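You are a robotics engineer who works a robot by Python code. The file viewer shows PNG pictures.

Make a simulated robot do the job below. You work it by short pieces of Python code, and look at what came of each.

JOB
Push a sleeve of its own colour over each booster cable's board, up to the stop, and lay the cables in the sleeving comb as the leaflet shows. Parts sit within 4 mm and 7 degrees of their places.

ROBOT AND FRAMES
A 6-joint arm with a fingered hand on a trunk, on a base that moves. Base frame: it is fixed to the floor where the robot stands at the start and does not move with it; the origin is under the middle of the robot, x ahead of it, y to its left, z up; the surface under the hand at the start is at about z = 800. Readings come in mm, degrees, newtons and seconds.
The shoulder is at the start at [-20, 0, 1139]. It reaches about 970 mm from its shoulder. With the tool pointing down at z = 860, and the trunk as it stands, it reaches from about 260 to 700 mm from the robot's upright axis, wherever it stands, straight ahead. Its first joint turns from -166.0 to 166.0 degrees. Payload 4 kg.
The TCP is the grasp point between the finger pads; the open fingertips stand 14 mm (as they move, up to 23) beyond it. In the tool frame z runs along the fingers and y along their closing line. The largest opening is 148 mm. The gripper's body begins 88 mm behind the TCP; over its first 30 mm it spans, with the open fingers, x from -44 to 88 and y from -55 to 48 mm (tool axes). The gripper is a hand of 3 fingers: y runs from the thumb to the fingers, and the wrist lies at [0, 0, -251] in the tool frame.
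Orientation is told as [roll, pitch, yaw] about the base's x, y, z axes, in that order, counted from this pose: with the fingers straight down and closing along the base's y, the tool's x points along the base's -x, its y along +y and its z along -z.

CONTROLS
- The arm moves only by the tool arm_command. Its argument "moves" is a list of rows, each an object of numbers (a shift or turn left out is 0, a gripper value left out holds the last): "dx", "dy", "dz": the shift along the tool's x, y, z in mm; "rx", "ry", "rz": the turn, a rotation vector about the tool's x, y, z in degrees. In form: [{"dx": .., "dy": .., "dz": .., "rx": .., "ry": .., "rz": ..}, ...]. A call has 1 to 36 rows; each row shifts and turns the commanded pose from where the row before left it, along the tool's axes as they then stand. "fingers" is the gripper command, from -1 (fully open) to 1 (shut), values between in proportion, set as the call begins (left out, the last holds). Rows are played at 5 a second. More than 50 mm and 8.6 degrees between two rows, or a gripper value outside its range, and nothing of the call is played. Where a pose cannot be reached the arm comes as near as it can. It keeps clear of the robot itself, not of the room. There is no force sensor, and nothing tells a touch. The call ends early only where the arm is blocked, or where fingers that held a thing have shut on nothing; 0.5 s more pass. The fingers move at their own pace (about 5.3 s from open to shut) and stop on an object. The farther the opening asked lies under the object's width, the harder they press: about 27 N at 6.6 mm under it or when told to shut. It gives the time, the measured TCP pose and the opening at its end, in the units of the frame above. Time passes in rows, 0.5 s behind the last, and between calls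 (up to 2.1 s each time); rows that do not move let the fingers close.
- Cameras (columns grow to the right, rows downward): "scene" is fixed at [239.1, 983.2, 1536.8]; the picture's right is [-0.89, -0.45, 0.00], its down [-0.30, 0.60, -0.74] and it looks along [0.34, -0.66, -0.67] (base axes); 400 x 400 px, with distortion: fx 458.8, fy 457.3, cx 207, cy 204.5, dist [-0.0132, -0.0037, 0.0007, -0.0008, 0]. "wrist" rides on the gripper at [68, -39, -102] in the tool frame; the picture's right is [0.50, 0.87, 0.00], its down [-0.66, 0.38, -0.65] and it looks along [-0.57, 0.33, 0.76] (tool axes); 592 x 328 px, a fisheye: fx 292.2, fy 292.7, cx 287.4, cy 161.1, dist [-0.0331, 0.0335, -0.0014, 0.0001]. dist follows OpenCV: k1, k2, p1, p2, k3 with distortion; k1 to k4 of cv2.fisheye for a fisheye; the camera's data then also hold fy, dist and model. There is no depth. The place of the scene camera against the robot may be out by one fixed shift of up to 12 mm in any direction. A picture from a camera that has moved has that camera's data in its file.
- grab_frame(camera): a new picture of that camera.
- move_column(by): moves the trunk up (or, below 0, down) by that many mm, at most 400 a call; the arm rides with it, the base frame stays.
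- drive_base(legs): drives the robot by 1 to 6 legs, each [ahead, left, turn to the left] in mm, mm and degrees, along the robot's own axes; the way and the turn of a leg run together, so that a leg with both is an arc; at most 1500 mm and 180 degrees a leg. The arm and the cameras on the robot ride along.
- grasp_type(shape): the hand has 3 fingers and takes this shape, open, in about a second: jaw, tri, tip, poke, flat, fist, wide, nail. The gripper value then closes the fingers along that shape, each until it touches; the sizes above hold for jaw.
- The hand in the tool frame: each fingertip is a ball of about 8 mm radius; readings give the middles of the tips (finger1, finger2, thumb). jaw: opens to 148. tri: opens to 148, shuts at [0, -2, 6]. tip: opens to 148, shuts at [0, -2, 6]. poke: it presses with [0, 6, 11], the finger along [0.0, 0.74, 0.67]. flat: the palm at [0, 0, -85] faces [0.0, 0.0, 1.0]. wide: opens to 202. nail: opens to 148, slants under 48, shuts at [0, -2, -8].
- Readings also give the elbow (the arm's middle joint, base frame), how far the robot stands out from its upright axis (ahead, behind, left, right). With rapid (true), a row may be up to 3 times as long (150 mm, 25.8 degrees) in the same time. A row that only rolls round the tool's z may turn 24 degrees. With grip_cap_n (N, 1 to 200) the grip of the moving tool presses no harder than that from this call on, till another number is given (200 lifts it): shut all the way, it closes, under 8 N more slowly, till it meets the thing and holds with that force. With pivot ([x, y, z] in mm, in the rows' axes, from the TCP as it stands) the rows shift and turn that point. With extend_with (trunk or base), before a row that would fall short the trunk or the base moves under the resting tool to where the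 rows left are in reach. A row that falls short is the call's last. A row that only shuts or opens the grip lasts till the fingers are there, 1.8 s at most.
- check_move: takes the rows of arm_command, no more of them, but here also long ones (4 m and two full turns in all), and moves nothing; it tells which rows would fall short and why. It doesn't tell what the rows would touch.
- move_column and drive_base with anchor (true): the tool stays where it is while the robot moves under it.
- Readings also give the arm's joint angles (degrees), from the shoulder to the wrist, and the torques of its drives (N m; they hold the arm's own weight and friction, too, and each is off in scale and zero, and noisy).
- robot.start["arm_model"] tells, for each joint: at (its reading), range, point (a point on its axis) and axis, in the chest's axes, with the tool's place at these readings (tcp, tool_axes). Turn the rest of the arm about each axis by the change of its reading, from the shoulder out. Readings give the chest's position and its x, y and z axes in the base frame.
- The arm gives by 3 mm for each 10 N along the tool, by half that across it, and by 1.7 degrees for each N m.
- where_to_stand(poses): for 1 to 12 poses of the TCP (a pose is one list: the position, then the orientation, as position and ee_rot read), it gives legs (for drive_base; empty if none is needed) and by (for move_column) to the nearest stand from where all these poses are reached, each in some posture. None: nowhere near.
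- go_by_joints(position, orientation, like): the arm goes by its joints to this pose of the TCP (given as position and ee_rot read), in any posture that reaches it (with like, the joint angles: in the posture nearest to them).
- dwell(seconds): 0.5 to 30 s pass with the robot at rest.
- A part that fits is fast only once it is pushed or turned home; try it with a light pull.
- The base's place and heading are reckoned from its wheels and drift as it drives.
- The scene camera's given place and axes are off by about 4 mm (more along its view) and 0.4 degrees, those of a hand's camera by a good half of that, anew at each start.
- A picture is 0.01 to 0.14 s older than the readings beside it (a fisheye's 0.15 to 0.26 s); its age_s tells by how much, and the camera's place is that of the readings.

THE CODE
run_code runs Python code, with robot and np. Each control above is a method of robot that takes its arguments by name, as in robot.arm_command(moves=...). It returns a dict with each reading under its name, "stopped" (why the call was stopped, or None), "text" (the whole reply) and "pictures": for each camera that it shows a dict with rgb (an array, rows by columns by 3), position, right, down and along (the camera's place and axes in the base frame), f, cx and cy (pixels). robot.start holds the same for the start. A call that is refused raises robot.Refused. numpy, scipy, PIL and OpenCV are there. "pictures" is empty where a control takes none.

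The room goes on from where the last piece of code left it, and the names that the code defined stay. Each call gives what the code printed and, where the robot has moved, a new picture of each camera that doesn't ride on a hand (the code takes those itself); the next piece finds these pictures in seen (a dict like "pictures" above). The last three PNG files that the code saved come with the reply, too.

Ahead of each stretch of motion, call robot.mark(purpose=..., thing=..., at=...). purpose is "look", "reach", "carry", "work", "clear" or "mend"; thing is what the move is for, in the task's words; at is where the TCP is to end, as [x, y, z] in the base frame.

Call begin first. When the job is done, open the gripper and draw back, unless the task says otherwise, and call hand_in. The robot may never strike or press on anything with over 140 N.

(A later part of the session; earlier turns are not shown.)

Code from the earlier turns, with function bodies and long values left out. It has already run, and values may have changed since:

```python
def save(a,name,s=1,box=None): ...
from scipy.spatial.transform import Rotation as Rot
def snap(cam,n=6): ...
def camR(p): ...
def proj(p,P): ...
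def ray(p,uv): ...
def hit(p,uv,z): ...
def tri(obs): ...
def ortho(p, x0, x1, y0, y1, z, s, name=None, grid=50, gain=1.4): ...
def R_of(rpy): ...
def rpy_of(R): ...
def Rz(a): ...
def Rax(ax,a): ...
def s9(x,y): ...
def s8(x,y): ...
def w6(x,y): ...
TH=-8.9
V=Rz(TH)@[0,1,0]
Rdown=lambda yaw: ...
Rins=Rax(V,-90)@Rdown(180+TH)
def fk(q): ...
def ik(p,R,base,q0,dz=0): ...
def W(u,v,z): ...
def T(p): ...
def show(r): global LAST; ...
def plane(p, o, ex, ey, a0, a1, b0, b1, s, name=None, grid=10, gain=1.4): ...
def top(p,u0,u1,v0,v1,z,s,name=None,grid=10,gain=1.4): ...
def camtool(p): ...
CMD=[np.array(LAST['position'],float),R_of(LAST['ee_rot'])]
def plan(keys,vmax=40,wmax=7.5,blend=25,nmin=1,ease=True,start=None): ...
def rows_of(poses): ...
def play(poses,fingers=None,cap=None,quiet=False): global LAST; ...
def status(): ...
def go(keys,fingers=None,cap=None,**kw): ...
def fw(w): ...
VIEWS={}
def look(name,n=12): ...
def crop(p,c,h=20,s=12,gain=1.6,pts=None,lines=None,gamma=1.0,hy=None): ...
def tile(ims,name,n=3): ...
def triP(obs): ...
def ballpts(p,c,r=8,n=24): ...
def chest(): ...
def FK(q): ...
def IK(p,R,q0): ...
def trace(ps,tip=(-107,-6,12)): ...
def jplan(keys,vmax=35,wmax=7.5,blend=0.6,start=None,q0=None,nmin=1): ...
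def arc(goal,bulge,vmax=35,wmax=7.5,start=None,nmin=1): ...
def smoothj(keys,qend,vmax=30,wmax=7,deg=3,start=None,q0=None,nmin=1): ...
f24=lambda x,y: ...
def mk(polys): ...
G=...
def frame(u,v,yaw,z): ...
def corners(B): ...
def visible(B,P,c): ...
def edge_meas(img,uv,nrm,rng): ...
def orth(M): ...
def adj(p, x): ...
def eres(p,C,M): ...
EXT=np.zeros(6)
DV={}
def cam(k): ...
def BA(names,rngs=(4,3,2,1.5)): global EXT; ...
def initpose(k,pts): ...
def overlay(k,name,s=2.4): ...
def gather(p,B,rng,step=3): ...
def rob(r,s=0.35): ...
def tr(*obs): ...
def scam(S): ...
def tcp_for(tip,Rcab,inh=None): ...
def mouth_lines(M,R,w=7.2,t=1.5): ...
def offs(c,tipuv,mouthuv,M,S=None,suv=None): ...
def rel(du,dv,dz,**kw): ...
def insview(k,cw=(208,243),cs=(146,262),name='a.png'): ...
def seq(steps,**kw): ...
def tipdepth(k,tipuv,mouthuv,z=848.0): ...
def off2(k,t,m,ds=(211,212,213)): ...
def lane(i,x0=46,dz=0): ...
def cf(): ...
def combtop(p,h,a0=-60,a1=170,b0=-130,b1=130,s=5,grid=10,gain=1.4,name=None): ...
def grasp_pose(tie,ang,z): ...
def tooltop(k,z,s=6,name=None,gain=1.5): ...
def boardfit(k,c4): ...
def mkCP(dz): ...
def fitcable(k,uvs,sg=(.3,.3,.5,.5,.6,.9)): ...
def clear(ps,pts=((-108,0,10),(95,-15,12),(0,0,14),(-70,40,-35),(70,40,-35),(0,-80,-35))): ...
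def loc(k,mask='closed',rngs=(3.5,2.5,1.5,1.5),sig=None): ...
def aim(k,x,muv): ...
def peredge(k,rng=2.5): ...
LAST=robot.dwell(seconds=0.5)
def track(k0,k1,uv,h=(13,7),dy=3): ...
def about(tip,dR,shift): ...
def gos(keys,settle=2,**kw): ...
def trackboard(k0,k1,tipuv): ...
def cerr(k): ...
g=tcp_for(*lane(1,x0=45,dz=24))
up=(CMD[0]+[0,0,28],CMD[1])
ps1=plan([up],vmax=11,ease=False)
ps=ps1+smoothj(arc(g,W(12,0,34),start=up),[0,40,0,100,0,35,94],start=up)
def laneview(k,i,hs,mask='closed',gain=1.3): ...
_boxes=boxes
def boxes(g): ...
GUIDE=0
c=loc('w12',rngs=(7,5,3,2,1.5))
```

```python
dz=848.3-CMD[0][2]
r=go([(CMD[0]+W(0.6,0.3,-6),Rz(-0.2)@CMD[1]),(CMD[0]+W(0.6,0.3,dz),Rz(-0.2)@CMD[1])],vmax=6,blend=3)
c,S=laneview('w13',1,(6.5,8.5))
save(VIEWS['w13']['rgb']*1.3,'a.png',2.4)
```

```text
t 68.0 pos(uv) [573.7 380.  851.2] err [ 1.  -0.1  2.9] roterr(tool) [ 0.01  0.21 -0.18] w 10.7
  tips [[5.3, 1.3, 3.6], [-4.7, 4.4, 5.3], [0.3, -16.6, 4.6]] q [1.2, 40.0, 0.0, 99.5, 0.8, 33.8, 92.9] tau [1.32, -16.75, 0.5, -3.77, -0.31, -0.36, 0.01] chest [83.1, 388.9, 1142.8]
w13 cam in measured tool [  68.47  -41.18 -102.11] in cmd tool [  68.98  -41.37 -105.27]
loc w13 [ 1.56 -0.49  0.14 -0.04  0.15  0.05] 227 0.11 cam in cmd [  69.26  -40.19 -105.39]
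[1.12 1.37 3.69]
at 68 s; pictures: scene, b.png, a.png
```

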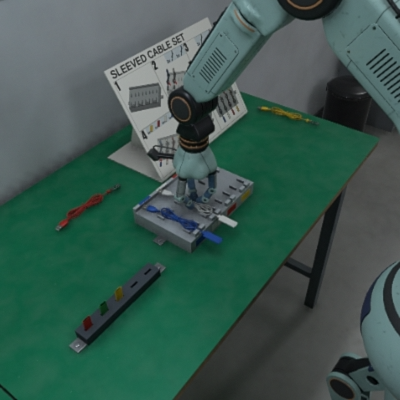

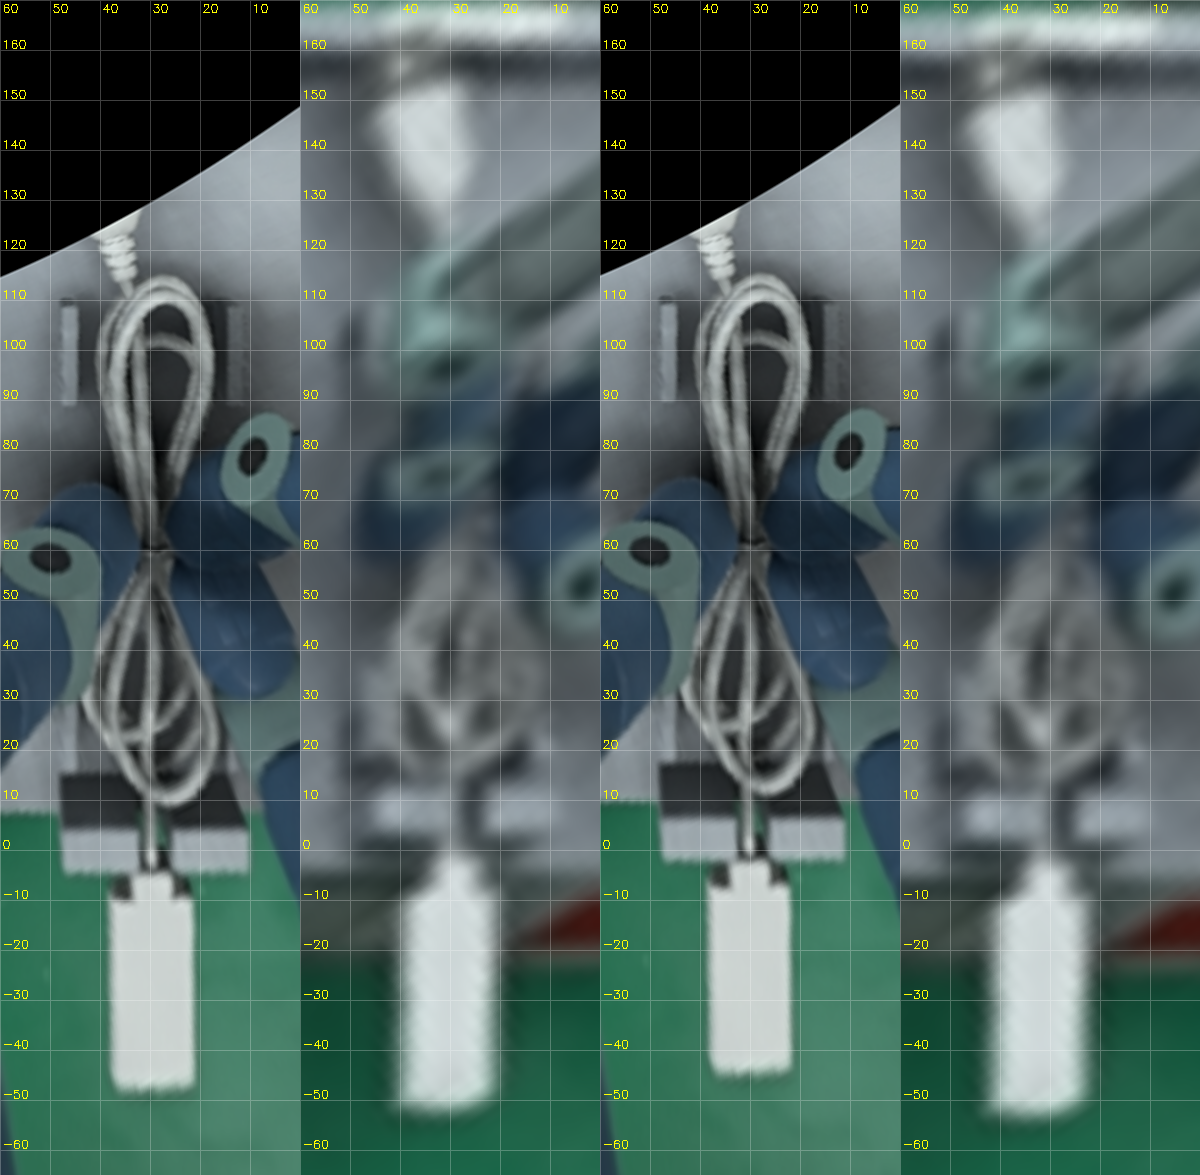

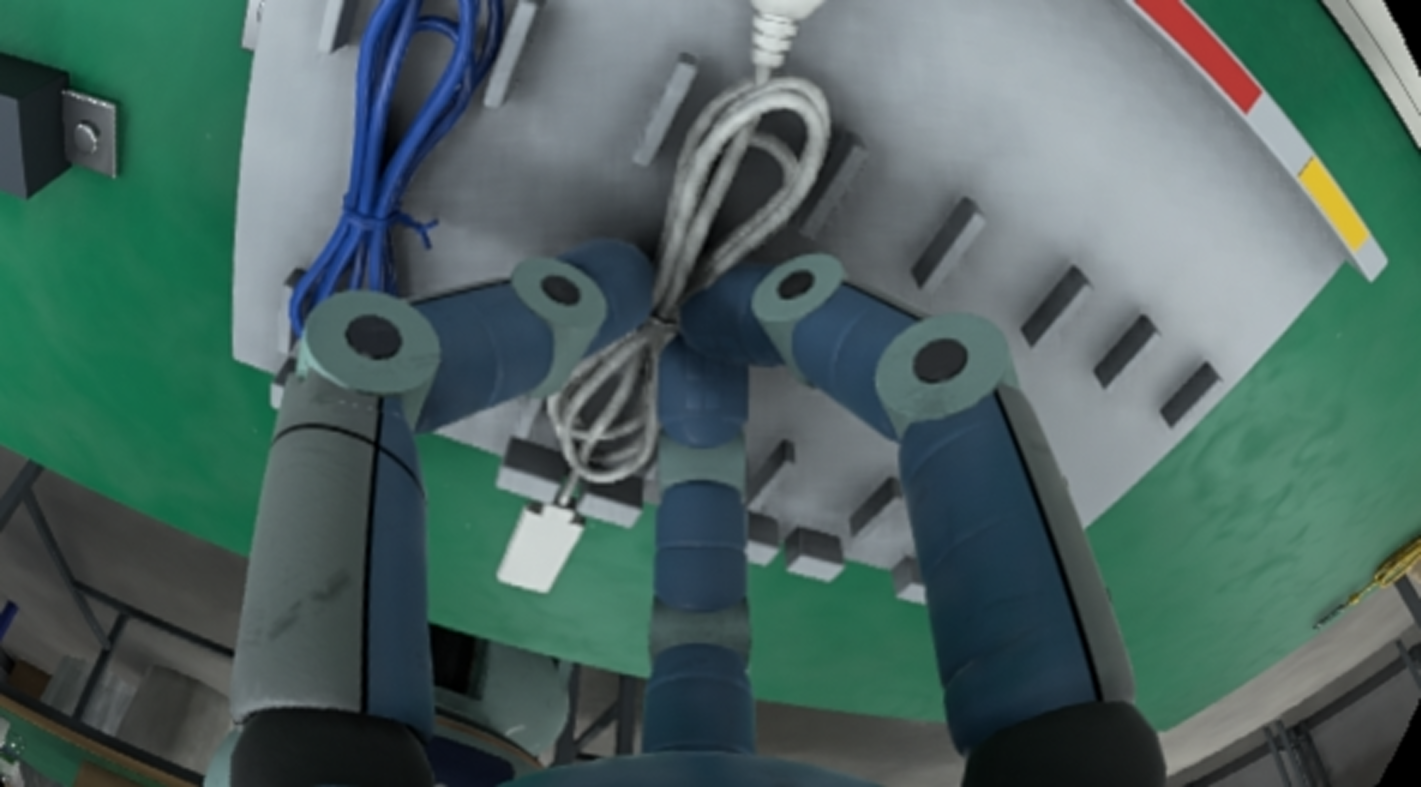

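```python
robot.mark(purpose='mend',thing='white cable\'s plug off the comb\'s back wall',at=(CMD[0]+W(-2.5,-0.3,0)).tolist())
r=seq([(-0.8,0,3),(-1.7,-0.3,0.5),(0,0,-1.5),(0,0,-2),(0,0,0)])
c,S=laneview('w14',1,(6.5,8.5))
tile([crop(scam(VIEWS[k]['S']),(178,198),22,14,gain=1.6) for k in ('w13','w14')],'a.png',2)
```

```text
t 69.2 pos(uv) [570.6 379.7 849.3] err [ 0.5 -0.2  1. ] roterr(tool) [-0.09  0.01 -0.28] w 10.7
  tips [[5.8, 3.2, 3.8], [-4.7, 4.4, 5.3], [0.3, -16.6, 4.6]] q [1.1, 39.9, 0.0, 100.1, 0.6, 33.5, 93.0] tau [0.13, -18.45, 0.36, -4.99, 0.07, -0.07, 0.01] chest [83.4, 388.5, 1142.7]
w14 cam in measured tool [  67.9   -38.75 -101.72] in cmd tool [  68.16  -39.09 -102.68]
loc w14 [ 0.13 -0.8  -0.81  0.    0.07  0.09] 195 0.13 cam in cmd [  68.45  -39.56 -103.31]
[0.24 0.83 1.61]
at 69 s; pictures: scene, b.png, a.png
```

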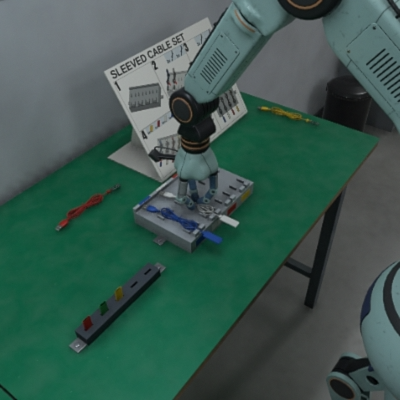

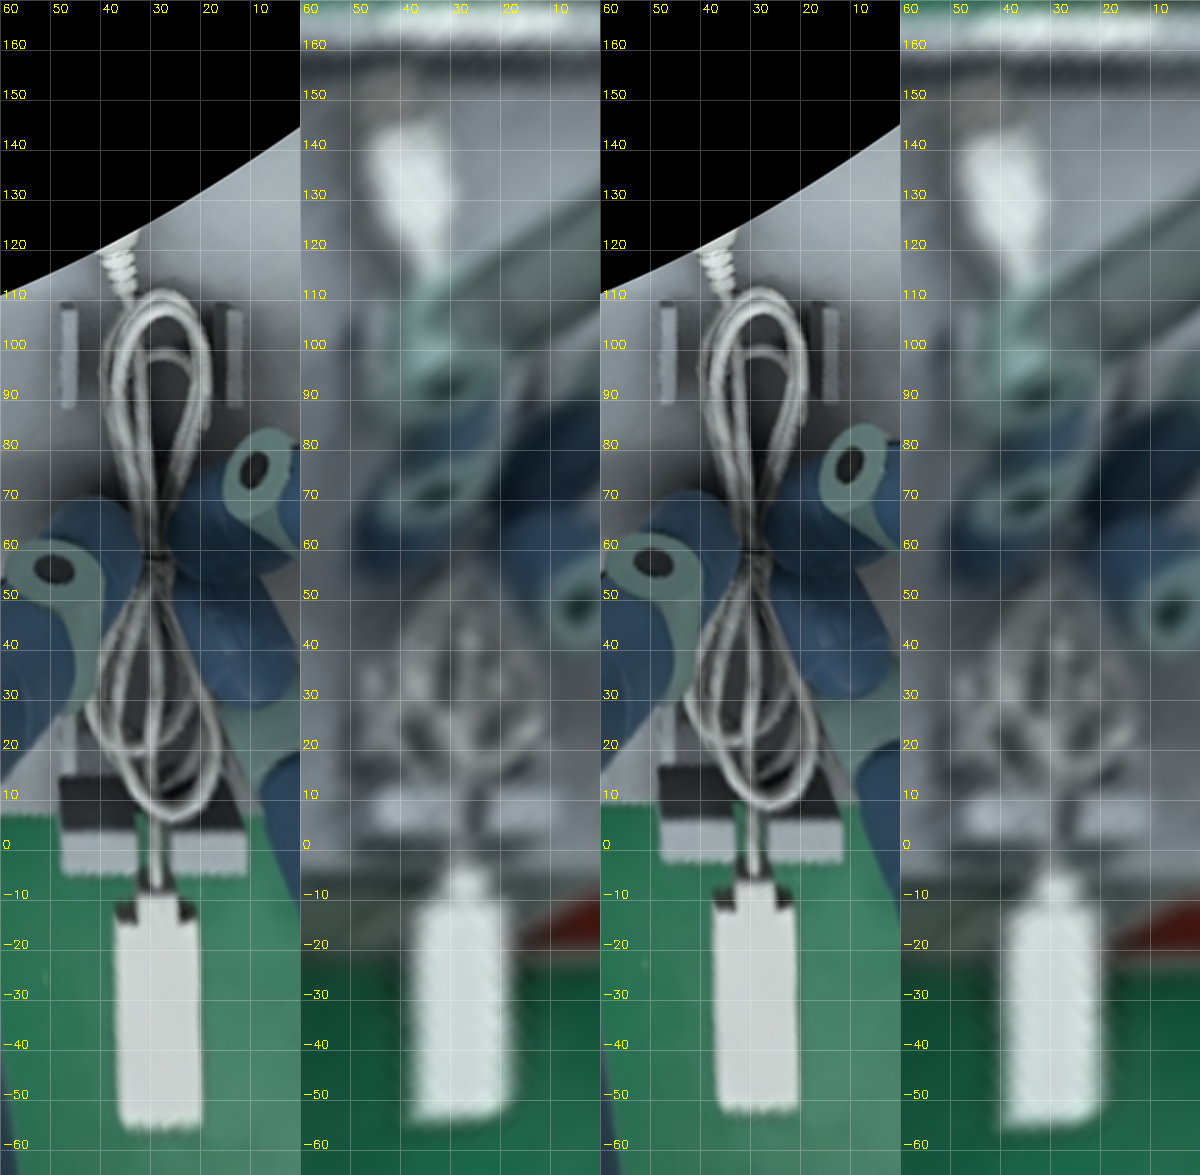

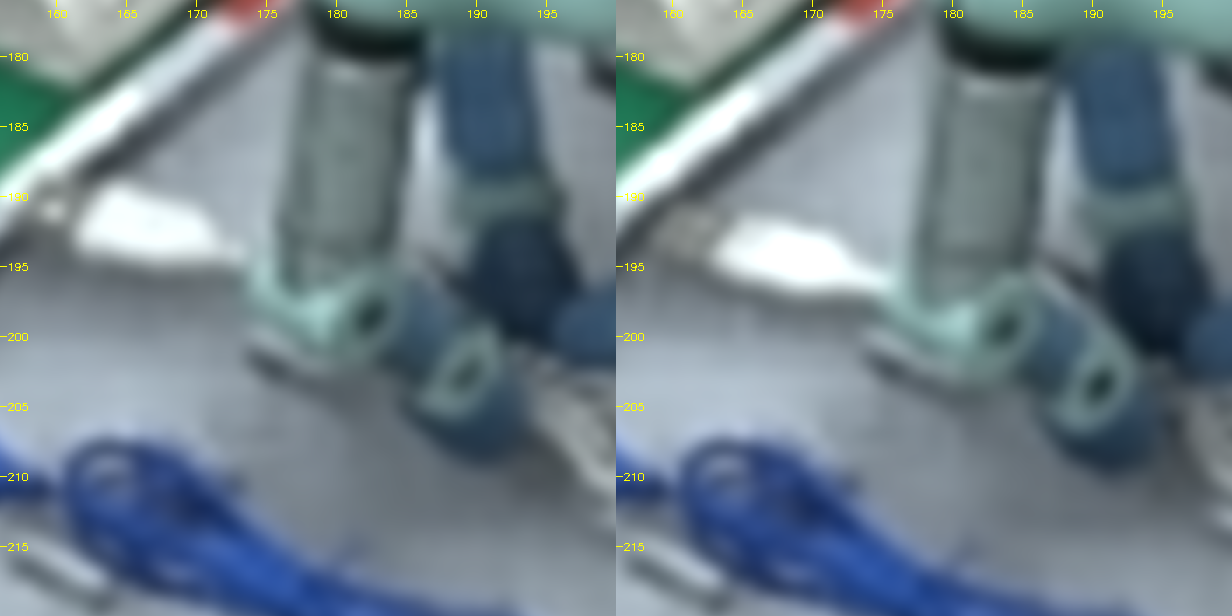

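```python
robot.mark(purpose='clear',thing='white booster cable',at=(CMD[0]+W(1.2,0.5,45)).tolist())
r=seq([(1.2,0.5,0.8),(0,0,0),(0,0,0),(0,0,0)],fingers=fw(27))
r=seq([(0,0,1),(0,0,2),(0,0,3),(0,0,8),(0,0,15),(0,0,15)],fingers=fw(52))
c,S=laneview('w15',1,(6.5,),'half')
tile([top(q,765,835,400,640,806,5) for q in (cam('W1'),cam('S0'),S)],'a.png',1)
ortho(S,250,1000,-350,750,800,1.2,'c.png')
```

```text
t 70.5 pos(uv) [572.1 381.4 849.9] err [0.7 1.  0.8] roterr(tool) [-0.19  0.11 -0.28] w 28.0
  tips [[17.8, 10.8, 5.4], [-16.1, 12.0, 5.1], [0.1, -22.5, 6.1]] q [1.0, 40.0, 0.0, 99.7, 0.4, 33.8, 93.2] tau [-0.74, -18.08, 0.31, -3.72, 0.0, 0.52, 0.08] chest [83.6, 388.5, 1142.7]
t 72.1 pos(uv) [569.6 381.1 891.1] err [-1.8  0.8 -2. ] roterr(tool) [-0.19  0.11 -0.28] w 52.6
  tips [[29.8, 16.7, 5.5], [-30.5, 17.3, 5.7], [0.2, -34.0, 6.1]] q [1.1, 35.1, 0.0, 100.5, 0.4, 37.9, 93.2] tau [0.03, -19.1, 0.3, -5.96, 0.0, -0.04, -0.04] chest [83.5, 388.6, 1142.7]
w15 cam in measured tool [  69.33  -39.31 -103.47] in cmd tool [  67.1   -40.55 -101.47]
loc w15 [ 1.42 -2.05  2.14  0.01  0.03  0.17] 232 0.16 cam in cmd [ 67.21 -39.41 -99.06]
[-1.03  0.83 -2.63]
at 72 s; pictures: scene, b.png, a.png, c.png
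```

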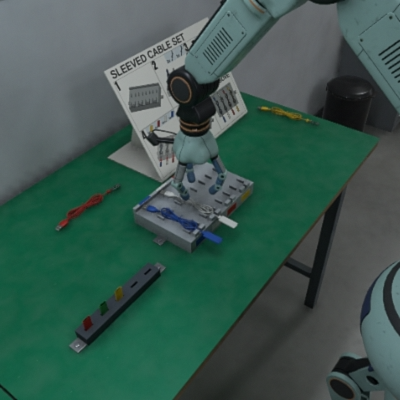

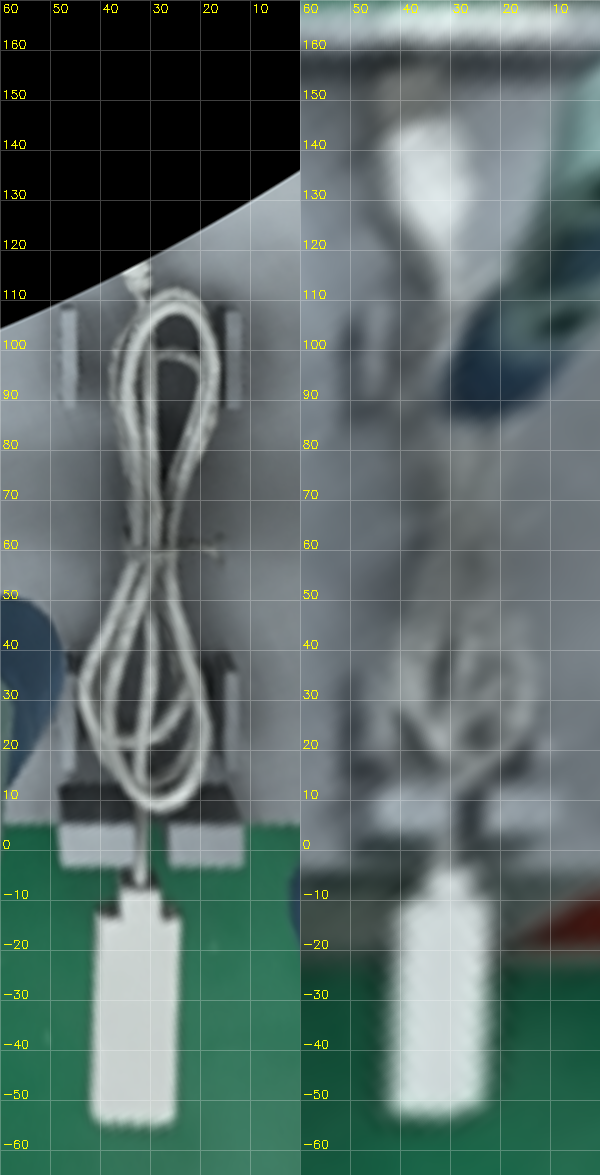

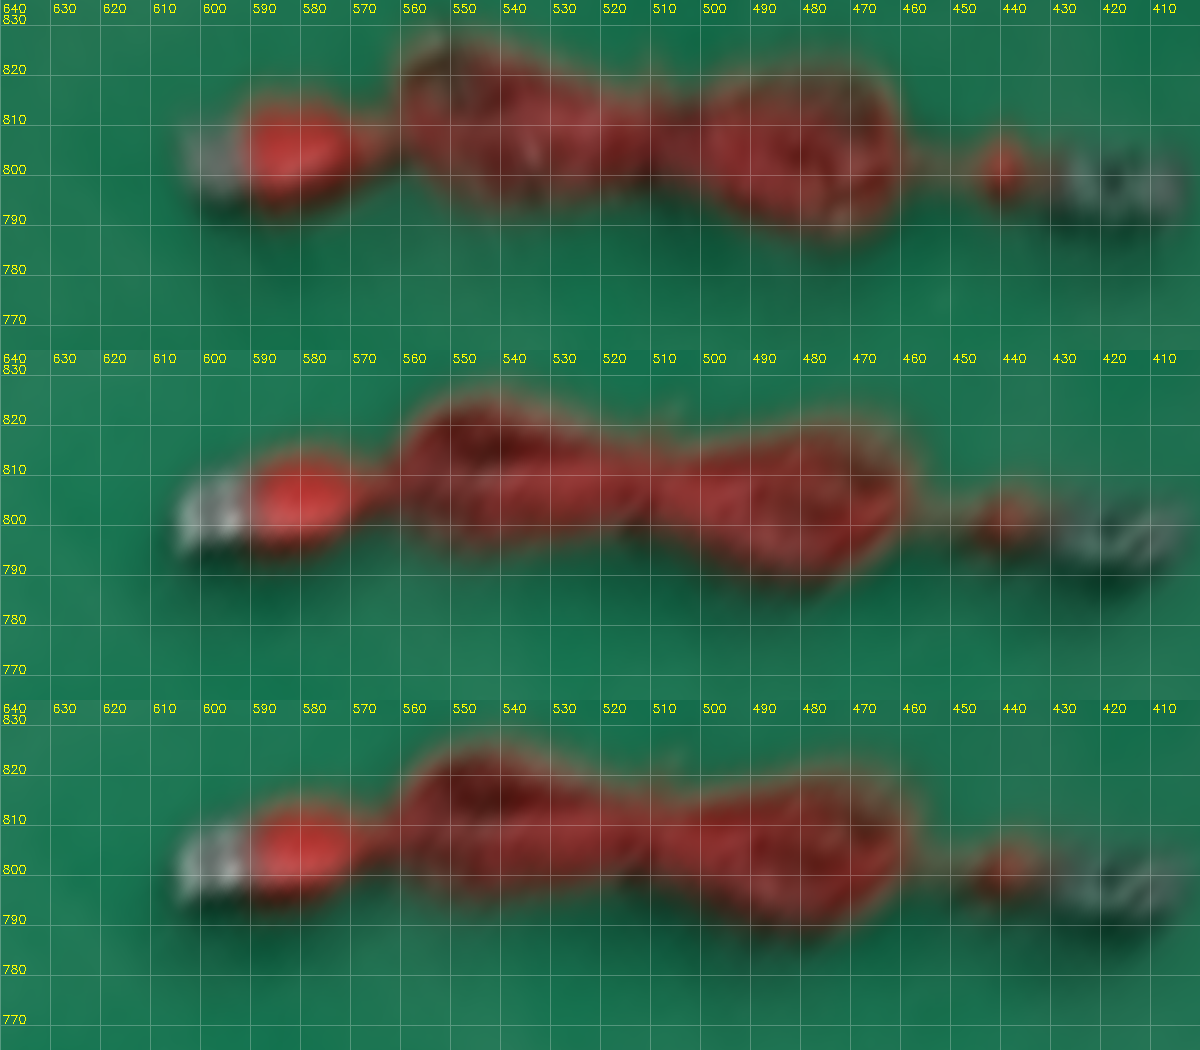

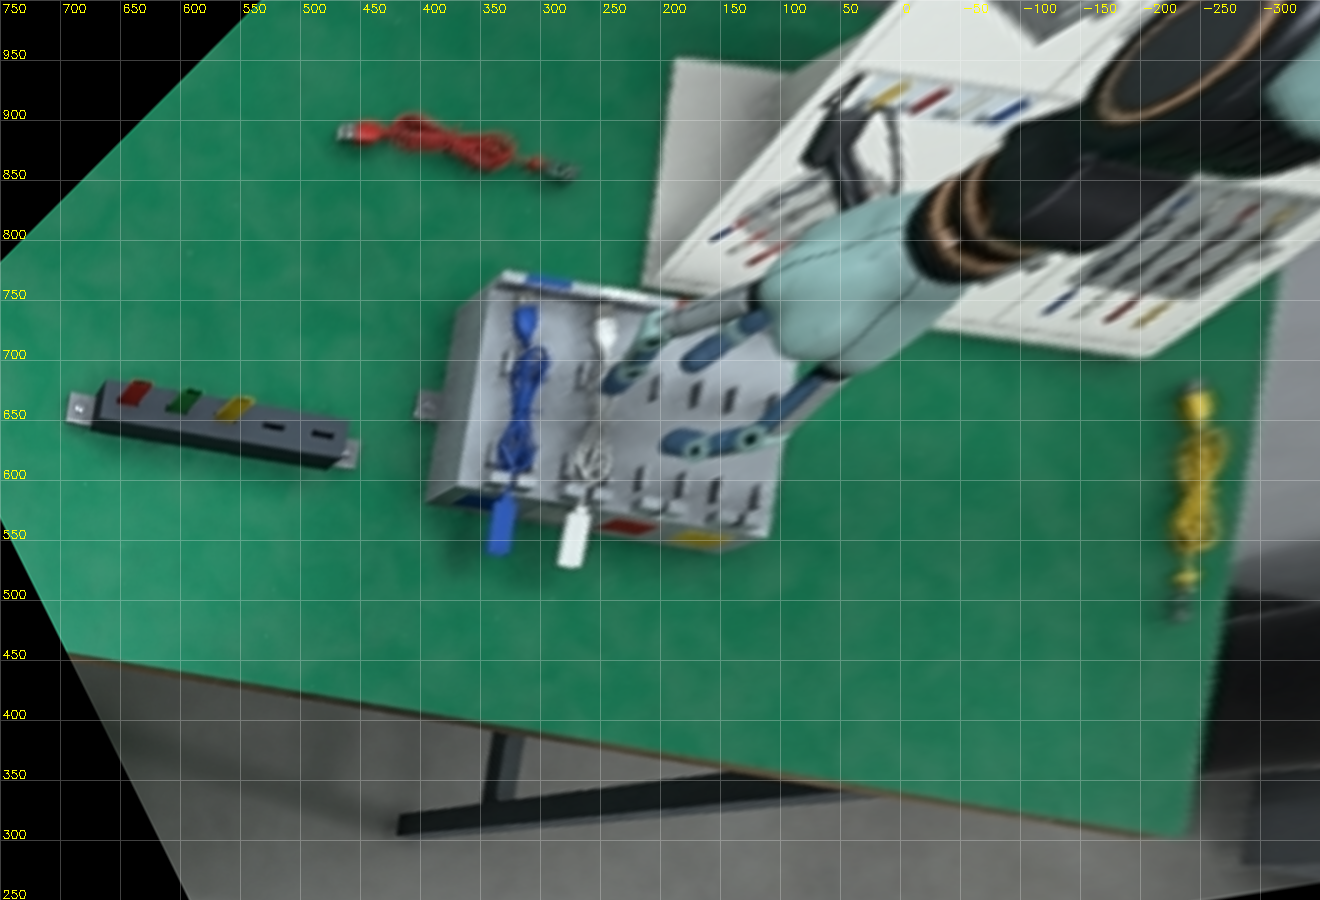

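```python
def CW(a,y,h):
    o,R=cf(); return o+R@[a,y,G['ch']+h]
Rr=Rdown(TH-94.7); f1=np.array([30,17,6.])
pa=CW(-38,53,8)-Rr@f1
ps=plan([(pa+[0,0,32],Rr),(pa,Rr)],vmax=16,wmax=8,blend=12)
clear(ps,((30,17,14),(-30,17,14),(0,-34,14)))
t=robot.check_move(moves=rows_of(ps))['text']; print(t); assert t.startswith('every')
robot.mark(purpose='mend',thing='white booster cable straight in its lane',at=(pa-V*6.5).tolist())
r=play(ps+[ps[-1]])
p=look('w16',10); p['S']=snap('scene',10); c=loc('w16','half'); S=scam(p['S'])
overlay('w16','a.png'); combtop(c,8,-70,30,-20,110,8,name='b.png'); print(cerr('w16'))
```

```text
[596. 362. 878.] | [536. 365. 879.] | [568. 414. 879.]
[588. 367. 877.] | [529. 361. 878.] | [554. 414. 878.]
[580. 371. 876.] | [522. 357. 876.] | [539. 414. 877.]
[571. 376. 875.] | [515. 354. 875.] | [525. 413. 875.]
[561. 380. 874.] | [509. 352. 874.] | [511. 411. 874.]
[551. 385. 873.] | [503. 350. 873.] | [497. 408. 873.]
[540. 390. 872.] | [497. 348. 872.] | [483. 406. 872.]
[529. 394. 871.] | [492. 347. 871.] | [470. 402. 871.]
[517. 398. 870.] | [486. 347. 870.] | [458. 399. 870.]
[504. 402. 869.] | [481. 347. 869.] | [446. 395. 869.]
[491. 406. 867.] | [475. 348. 867.] | [434. 390. 868.]
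[479. 409. 865.] | [470. 350. 865.] | [424. 386. 865.]
[473. 410. 856.] | [468. 350. 856.] | [420. 385. 856.]
[473. 410. 841.] | [468. 350. 841.] | [419. 384. 841.]
[473. 410. 834.] | [468. 350. 834.] | [419. 384. 834.]
every row is in reach
fingertips at the last pose, as now bent (base frame): [[530.0, 331.0, 842.0], [516.0, 274.0, 842.0], [474.0, 315.0, 842.0]]
t 75.7 pos(uv) [454.6 383.9 848.4] err [1.3 2.2 0.5] roterr(tool) [ 0.   0.1 -0.3] w 52.5
  tips [[29.8, 16.7, 5.5], [-30.5, 17.3, 5.7], [0.2, -34.0, 6.1]] q [1.2, 30.3, 0.0, 124.3, 0.9, 18.7, 1.5] tau [-0.41, -16.51, 0.42, -3.48, -0.02, -0.14, 0.08] chest [83.5, 388.6, 1142.7]
w16 cam in measured tool [  66.14  -38.71 -102.48] in cmd tool [  68.06  -37.93 -103.05]
loc w16 [ 0.68 -0.91 -0.4  -0.05  0.01 -0.12] 334 0.12 cam in cmd [  68.48  -37.84 -103.3 ]
[0.87 0.1  1.6 ]
at 76 s; pictures: scene, a.png, b.png
```

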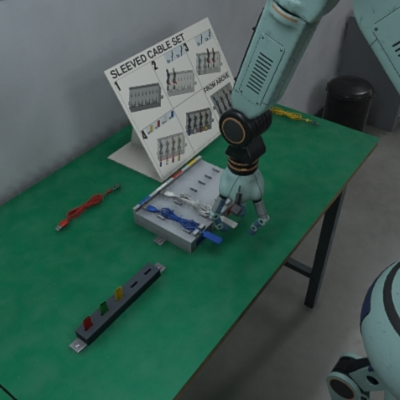

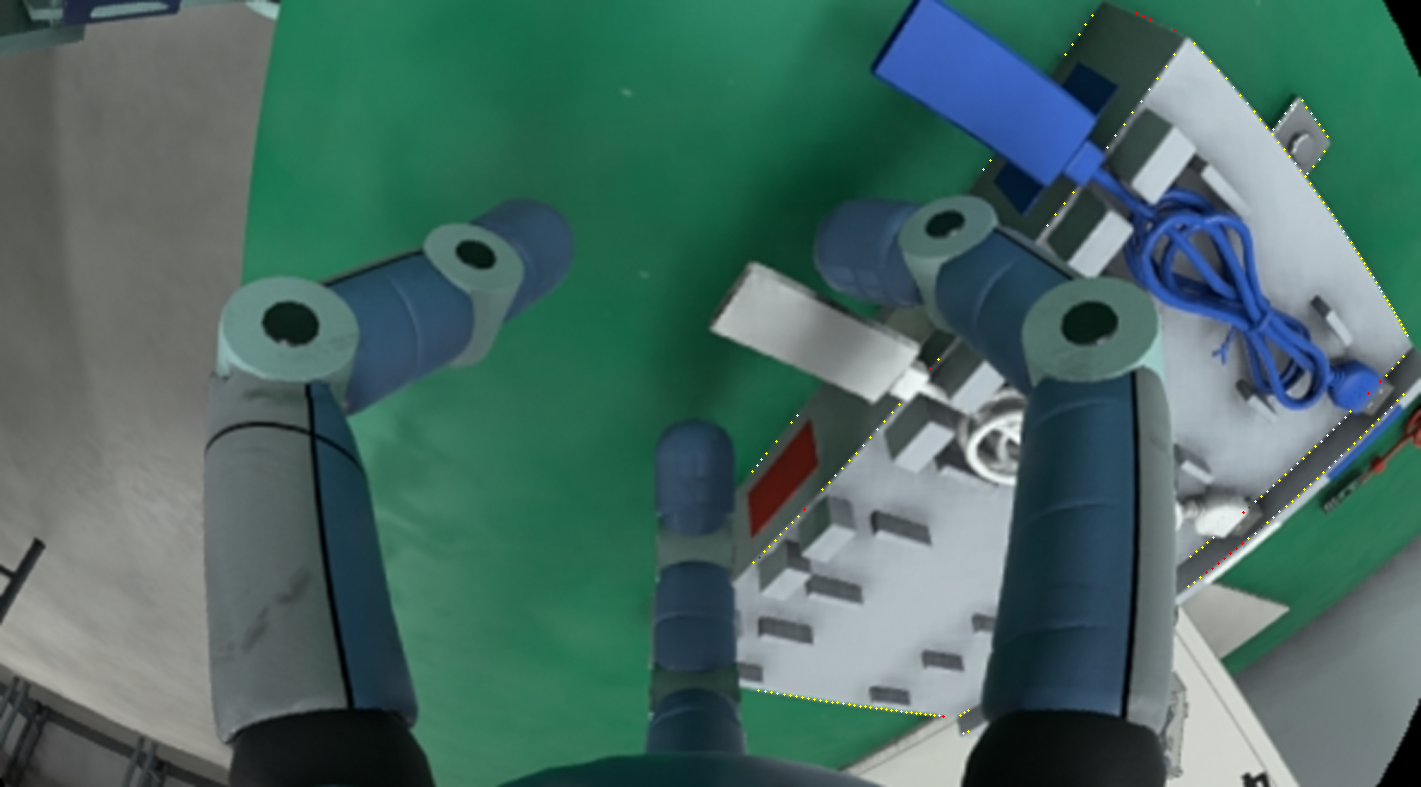

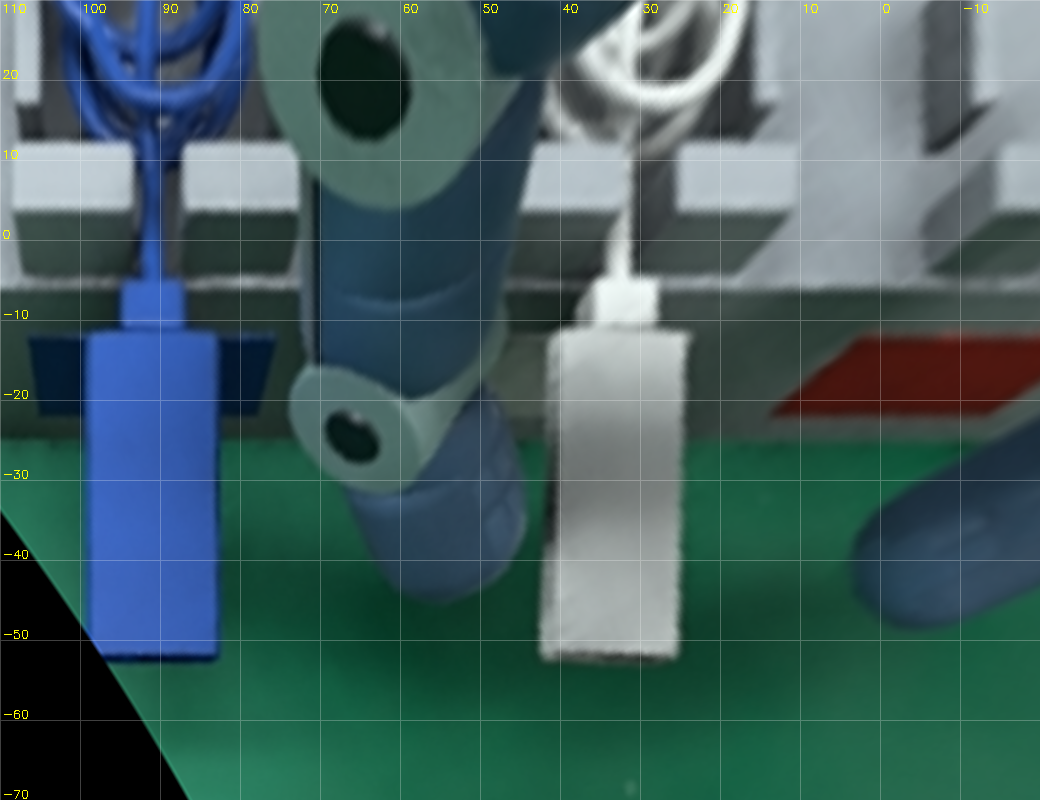

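```python
r=seq([(0,-2.5,-1.5),(0,-2,0),(0,-1.3,0),(0,-0.7,0),(0,0,0)])
p=look('w17',10); c=loc('w17','half')
combtop(c,8,-70,30,-20,110,8,name='b.png'); print(cerr('w17'))
for st in [(120,440),(130,450),(135,480)]:
    b=W(*st,0); base=(b[0],b[1],-9.8); print(st)
    for k,p,R,q0 in [('red',W(812,511,815),Rr,[0,60,0,40,0,70,0]),('redh',W(812,511,890),Rr,[0,60,0,40,0,70,0]),('c3',W(570,320,860),Rdown(171),[0,30,0,80,0,60,90]),('sr',W(534,740,915),Rins,[-30,50,0,110,30,-90,90]),('srh',W(534,740,965),Rins,[-30,50,0,110,30,-90,90])]:
        print('  ',k,*ik(p,R,base,q0))
```

```text
t 76.8 pos(uv) [455.2 375.8 845.8] err [ 2.   0.6 -0.6] roterr(tool) [ 0.1 -0.  -0.4] w 52.5
  tips [[29.8, 16.7, 5.5], [-30.5, 17.3, 5.7], [0.2, -34.0, 6.1]] q [2.2, 30.7, 0.0, 124.2, 1.3, 18.4, 0.2] tau [-0.23, -16.32, 0.1, -3.8, -0.02, 0.02, -0.04] chest [83.6, 388.6, 1142.7]
w17 cam in measured tool [  68.38  -40.15 -101.83] in cmd tool [  68.86  -38.53 -101.25]
loc w17 [ 0.67 -0.25 -0.17 -0.06 -0.   -0.07] 311 0.12 cam in cmd [  68.71  -38.12 -101.76]
[0.61 0.36 0.06]
(120, 440)
   red [-6.44 77.24  0.   24.73 -0.8  71.32 10.45] 0.0
   redh [-6.52 69.08  0.   29.26 -0.79 74.94 10.48] 0.0
   c3 [ 13.57  35.63   0.   107.67   3.16  30.16  72.99] 0.0
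   sr [-55.87  61.33   0.   122.07  55.34 -98.71  92.71] 0.0
   srh [-56.64  53.14   0.   126.77  55.73 -96.71  89.81] 0.0
(130, 450)
   red [-5.71 72.09  0.   35.62 -0.74 65.56  9.78] 0.0
   redh [-5.78 64.69  0.   38.39 -0.72 70.19  9.79] 0.0
   c3 [ 15.03  35.04   0.   109.16   3.58  29.31  71.15] 0.0
   sr [ -56.26   61.46    0.    124.28   56.05 -100.     94.68] 0.0
   srh [-57.07  53.12   0.   129.07  56.4  -97.98  91.73] 0.0
(135, 480)
   red [-3.31 69.81  0.   40.45 -0.44 62.99  7.28] 0.0
   redh [-3.35 62.54  0.   42.82 -0.42 67.88  7.28] 0.0
   c3 [ 18.61  35.56   0.   108.24   4.33  29.86  66.95] 0.0
   sr [ -53.96   61.69    0.    128.64   54.5  -102.88   98.34] 0.0
   srh [ -54.81   53.06    0.    133.62   54.74 -100.66   95.38] 0.0
at 77 s; pictures: scene, b.png
```

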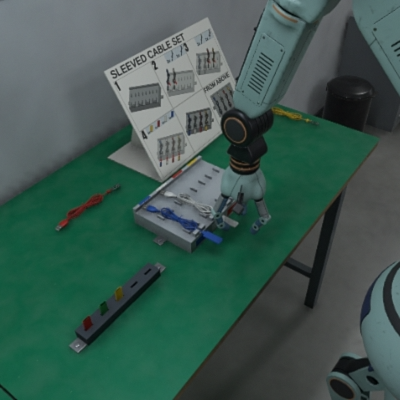

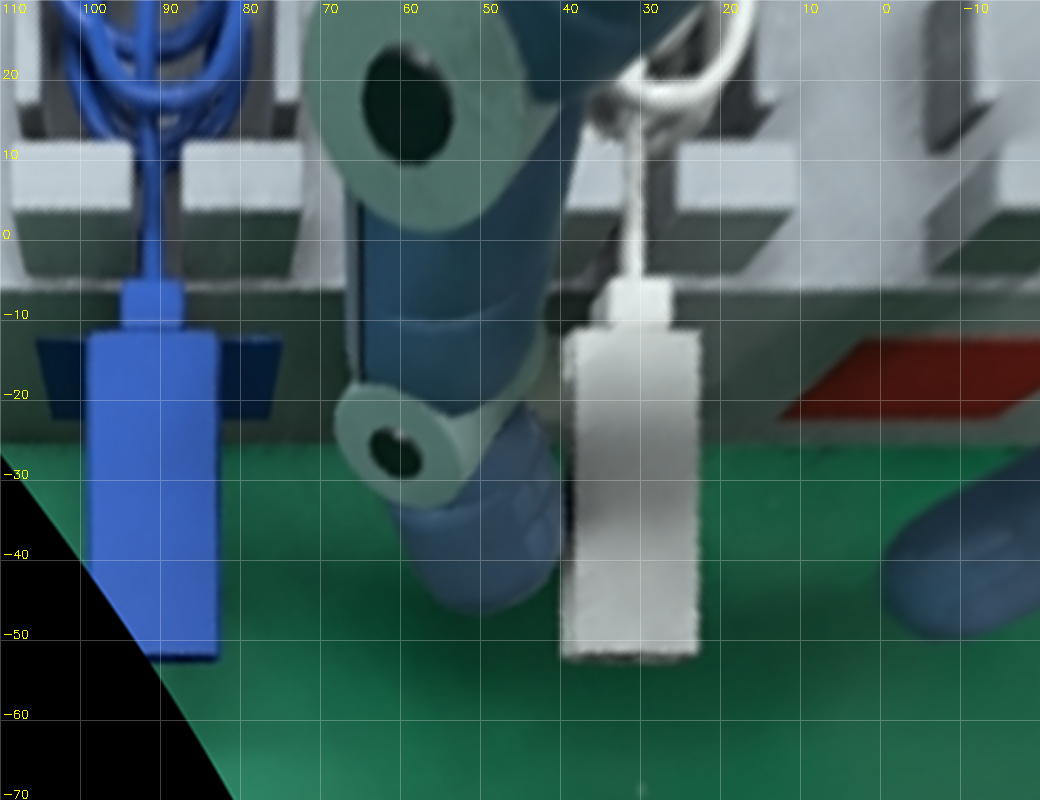

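```python
c1=cam('b1')
for uv in [(33,150),(30,120),(45,35),(157,58),(150,85)]:
    d=ray(c1,uv); print(uv,T(c1['position']+d*(395-T(c1['position'])[1])/T(d)[1]))
robot.mark(purpose='clear',thing='white booster cable',at=(CMD[0]+W(0,4,55)).tolist())
r=seq([(0,3,2),(0,1,12),(0,0,25),(0,0,16)])
def drive_to(u,v):
    global LAST
    x,y,h=LAST['robot x, y, heading']; d=Rz(-h)@(W(u,v,0)-[x,y,0])
    r=robot.drive_base(legs=[[float(d[0]),float(d[1]),0.0]]); print(r['text']); LAST=r
    x2,y2,h2=r['robot x, y, heading']
    CMD[0]=Rz(h2-h)@(CMD[0]-[x,y,0])+[x2,y2,0]; CMD[1]=Rz(h2-h)@CMD[1]; status()
gr=grasp_pose((806.3,510),-94.9,850)
robot.mark(purpose='reach',thing='red booster cable',at=(gr[0]-[0,0,35]).tolist())
drive_to(130,450)
```

```text
(33, 150) [148.34 395.   795.06]
(30, 120) [106.84 395.   750.15]
(45, 35) [-55.04 395.   522.78]
(157, 58) [204.18 395.   455.93]
(150, 85) [234.62 395.   561.38]
t 78.0 pos(uv) [454.3 378.4 901.6] err [ 1.  -0.7  0.2] roterr(tool) [ 0.   0.  -0.4] w 52.5
  tips [[29.8, 16.7, 5.5], [-30.5, 17.3, 5.7], [0.2, -34.0, 6.1]] q [1.9, 22.5, 0.0, 124.8, 0.9, 25.9, 1.0] tau [-0.71, -14.84, 0.39, -4.59, -0.1, 0.04, 0.05] chest [83.5, 388.6, 1142.7]
t: 79.5
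position: [571.9, 350.6, 902.6]
ee_rot: [-0.1, 0.0, -103.3]
gripper_width: 52.5
shape: jaw
fingertips: [[29.8, 16.7, 5.5], [-30.5, 17.3, 5.7], [0.2, -34.0, 6.1]]
joint angles: [1.9, 22.6, 0.0, 124.7, 0.8, 25.9, 1.0]
joint torques: [-0.46, -14.75, 0.46, -4.24, -0.1, -0.13, 0.08]
elbow: [391.2, 390.2, 1449.2]
trunk travel left (down, up): [-287.0, 30.0]
robot x, y, heading: [199.1, 427.7, -9.7]
stands out: [431.0, 268.0, 330.0, 260.0]
chest position: [148.2, 434.5, 1142.7]
chest axes: [[0.9788, -0.1671, -0.1181], [0.1682, 0.9857, -0.0004], [0.1164, -0.0195, 0.993]]
t 79.5 pos(uv) [510.8 434.9 902.6] err [-1.  -3.4  1.2] roterr(tool) [ 0.1 -0.  -0.2] w 52.5
  tips [[29.8, 16.7, 5.5], [-30.5, 17.3, 5.7], [0.2, -34.0, 6.1]] q [1.9, 22.6, 0.0, 124.7, 0.8, 25.9, 1.0] tau [-0.46, -14.75, 0.46, -4.24, -0.1, -0.13, 0.08] chest [148.2, 434.5, 1142.7]
at 80 s; pictures: scene
```

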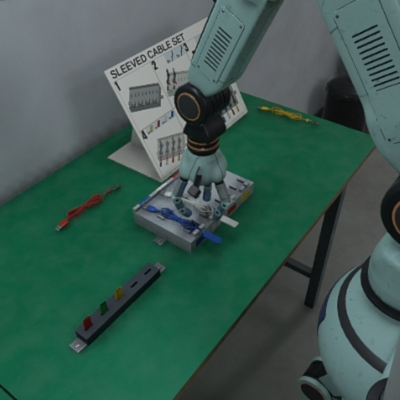

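```python
OO=[np.eye(3),np.zeros(3)]
_look=look
def look(name,n=12):
    p=snap('wrist',n); p['position']=OO[0]@p['position']+OO[1]
    for a in ('right','down','along'): p[a]=OO[0]@p[a]
    p['rd']={k:v for k,v in LAST.items() if k!='pictures'}; p['cmd']=(CMD[0].copy(),CMD[1].copy()); VIEWS[name]=p; DV.pop(name,None); return p
def chest(): return OO[0]@np.array(LAST['chest position'])+OO[1],OO[0]@np.array(LAST['chest axes']).T
def meas(): return OO[0]@np.array(LAST['position'])+OO[1],OO[0]@R_of(LAST['ee_rot'])
def status():
    r=LAST; p,R=meas()
    print('t',r['t'],'pos(uv)',T(p).round(1),'err',T(p-CMD[0]).round(1),'roterr',np.degrees(Rot.from_matrix(CMD[1].T@R).as_rotvec()).round(2),'w',r['gripper_width'])
    print('  tips',r['fingertips'],'q',r['joint angles'],'tau',r['joint torques'],'chest',r['chest position'])
def drift(k,mask):
    c=loc(k,mask,rngs=(8,6,4,3,2,1.5),sig=np.r_[[4]*3,[.4]*3]); a=adj(VIEWS[k],EXT)
    dR=orth(camR(c)).T@orth(camR(a)); w=np.degrees(Rot.from_matrix(dR).as_rotvec()); print('drift',T(c['position']-a['position']),'rot',w); return a['position'],c['position'],w
p=look('r0',10); drift('r0','half'); overlay('r0','c.png')
ps=plan(arc(gr,W(0,15,25)),vmax=32)
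clear(ps,((30,17,14),(-70,40,-40),(0,-34,14)))
t=robot.check_move(moves=rows_of(ps))['text']; print(t); assert t.startswith('every')
r=play(ps+[ps[-1]]*2)
p=look('r1',10); drift('r1','half'); overlay('r1','a.png')
```

```text
loc r0 [-2.96  1.71 -5.14 -0.06 -0.33 -0.19] 447 0.17 cam in cmd [  63.07  -42.63 -107.71]
drift [-3.56  0.58  5.02] rot [-0.17  0.34 -0.07]
[543. 472. 889.] | [558. 370. 943.] | [490. 446. 889.]
[570. 483. 892.] | [585. 381. 946.] | [517. 457. 892.]
[598. 493. 893.] | [613. 392. 947.] | [545. 467. 893.]
[626. 503. 892.] | [640. 401. 946.] | [572. 477. 892.]
[654. 511. 890.] | [668. 409. 944.] | [600. 485. 890.]
[682. 518. 886.] | [697. 417. 940.] | [629. 493. 886.]
[710. 525. 881.] | [725. 423. 935.] | [657. 499. 881.]
[738. 530. 873.] | [753. 428. 927.] | [685. 504. 873.]
[766. 534. 864.] | [780. 432. 918.] | [712. 508. 864.]
[793. 537. 854.] | [807. 435. 908.] | [740. 511. 854.]
[820. 539. 842.] | [834. 438. 896.] | [766. 514. 842.]
[832. 540. 836.] | [846. 438. 890.] | [778. 514. 836.]
every row is in reach
fingertips at the last pose, as now bent (base frame): [[904.0, 401.0, 844.0], [890.0, 343.0, 844.0], [847.0, 384.0, 844.0]]
t 82.4 pos(uv) [810.9 509.8 850.6] err [-1.3 -1.7  0.6] roterr [ 0.2 -0.  -0.5] w 52.5
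  tips [[29.8, 16.7, 5.5], [-30.5, 17.3, 5.7], [0.2, -34.0, 6.1]] q [-5.5, 67.9, 0.0, 38.7, -0.5, 66.9, 9.3] tau [-0.5, -26.52, 0.48, -7.61, -0.01, -0.07, 0.03] chest [147.9, 434.3, 1142.7]
loc r1 [-4.15 -2.26 -1.68  0.16  0.11 -0.04] 219 0.12 cam in cmd [  65.25  -45.76 -102.65]
drift [-4.95  0.75 -0.2 ] rot [ 0.17 -0.01  0.1 ]
at 82 s; pictures: scene, c.png, a.png
```

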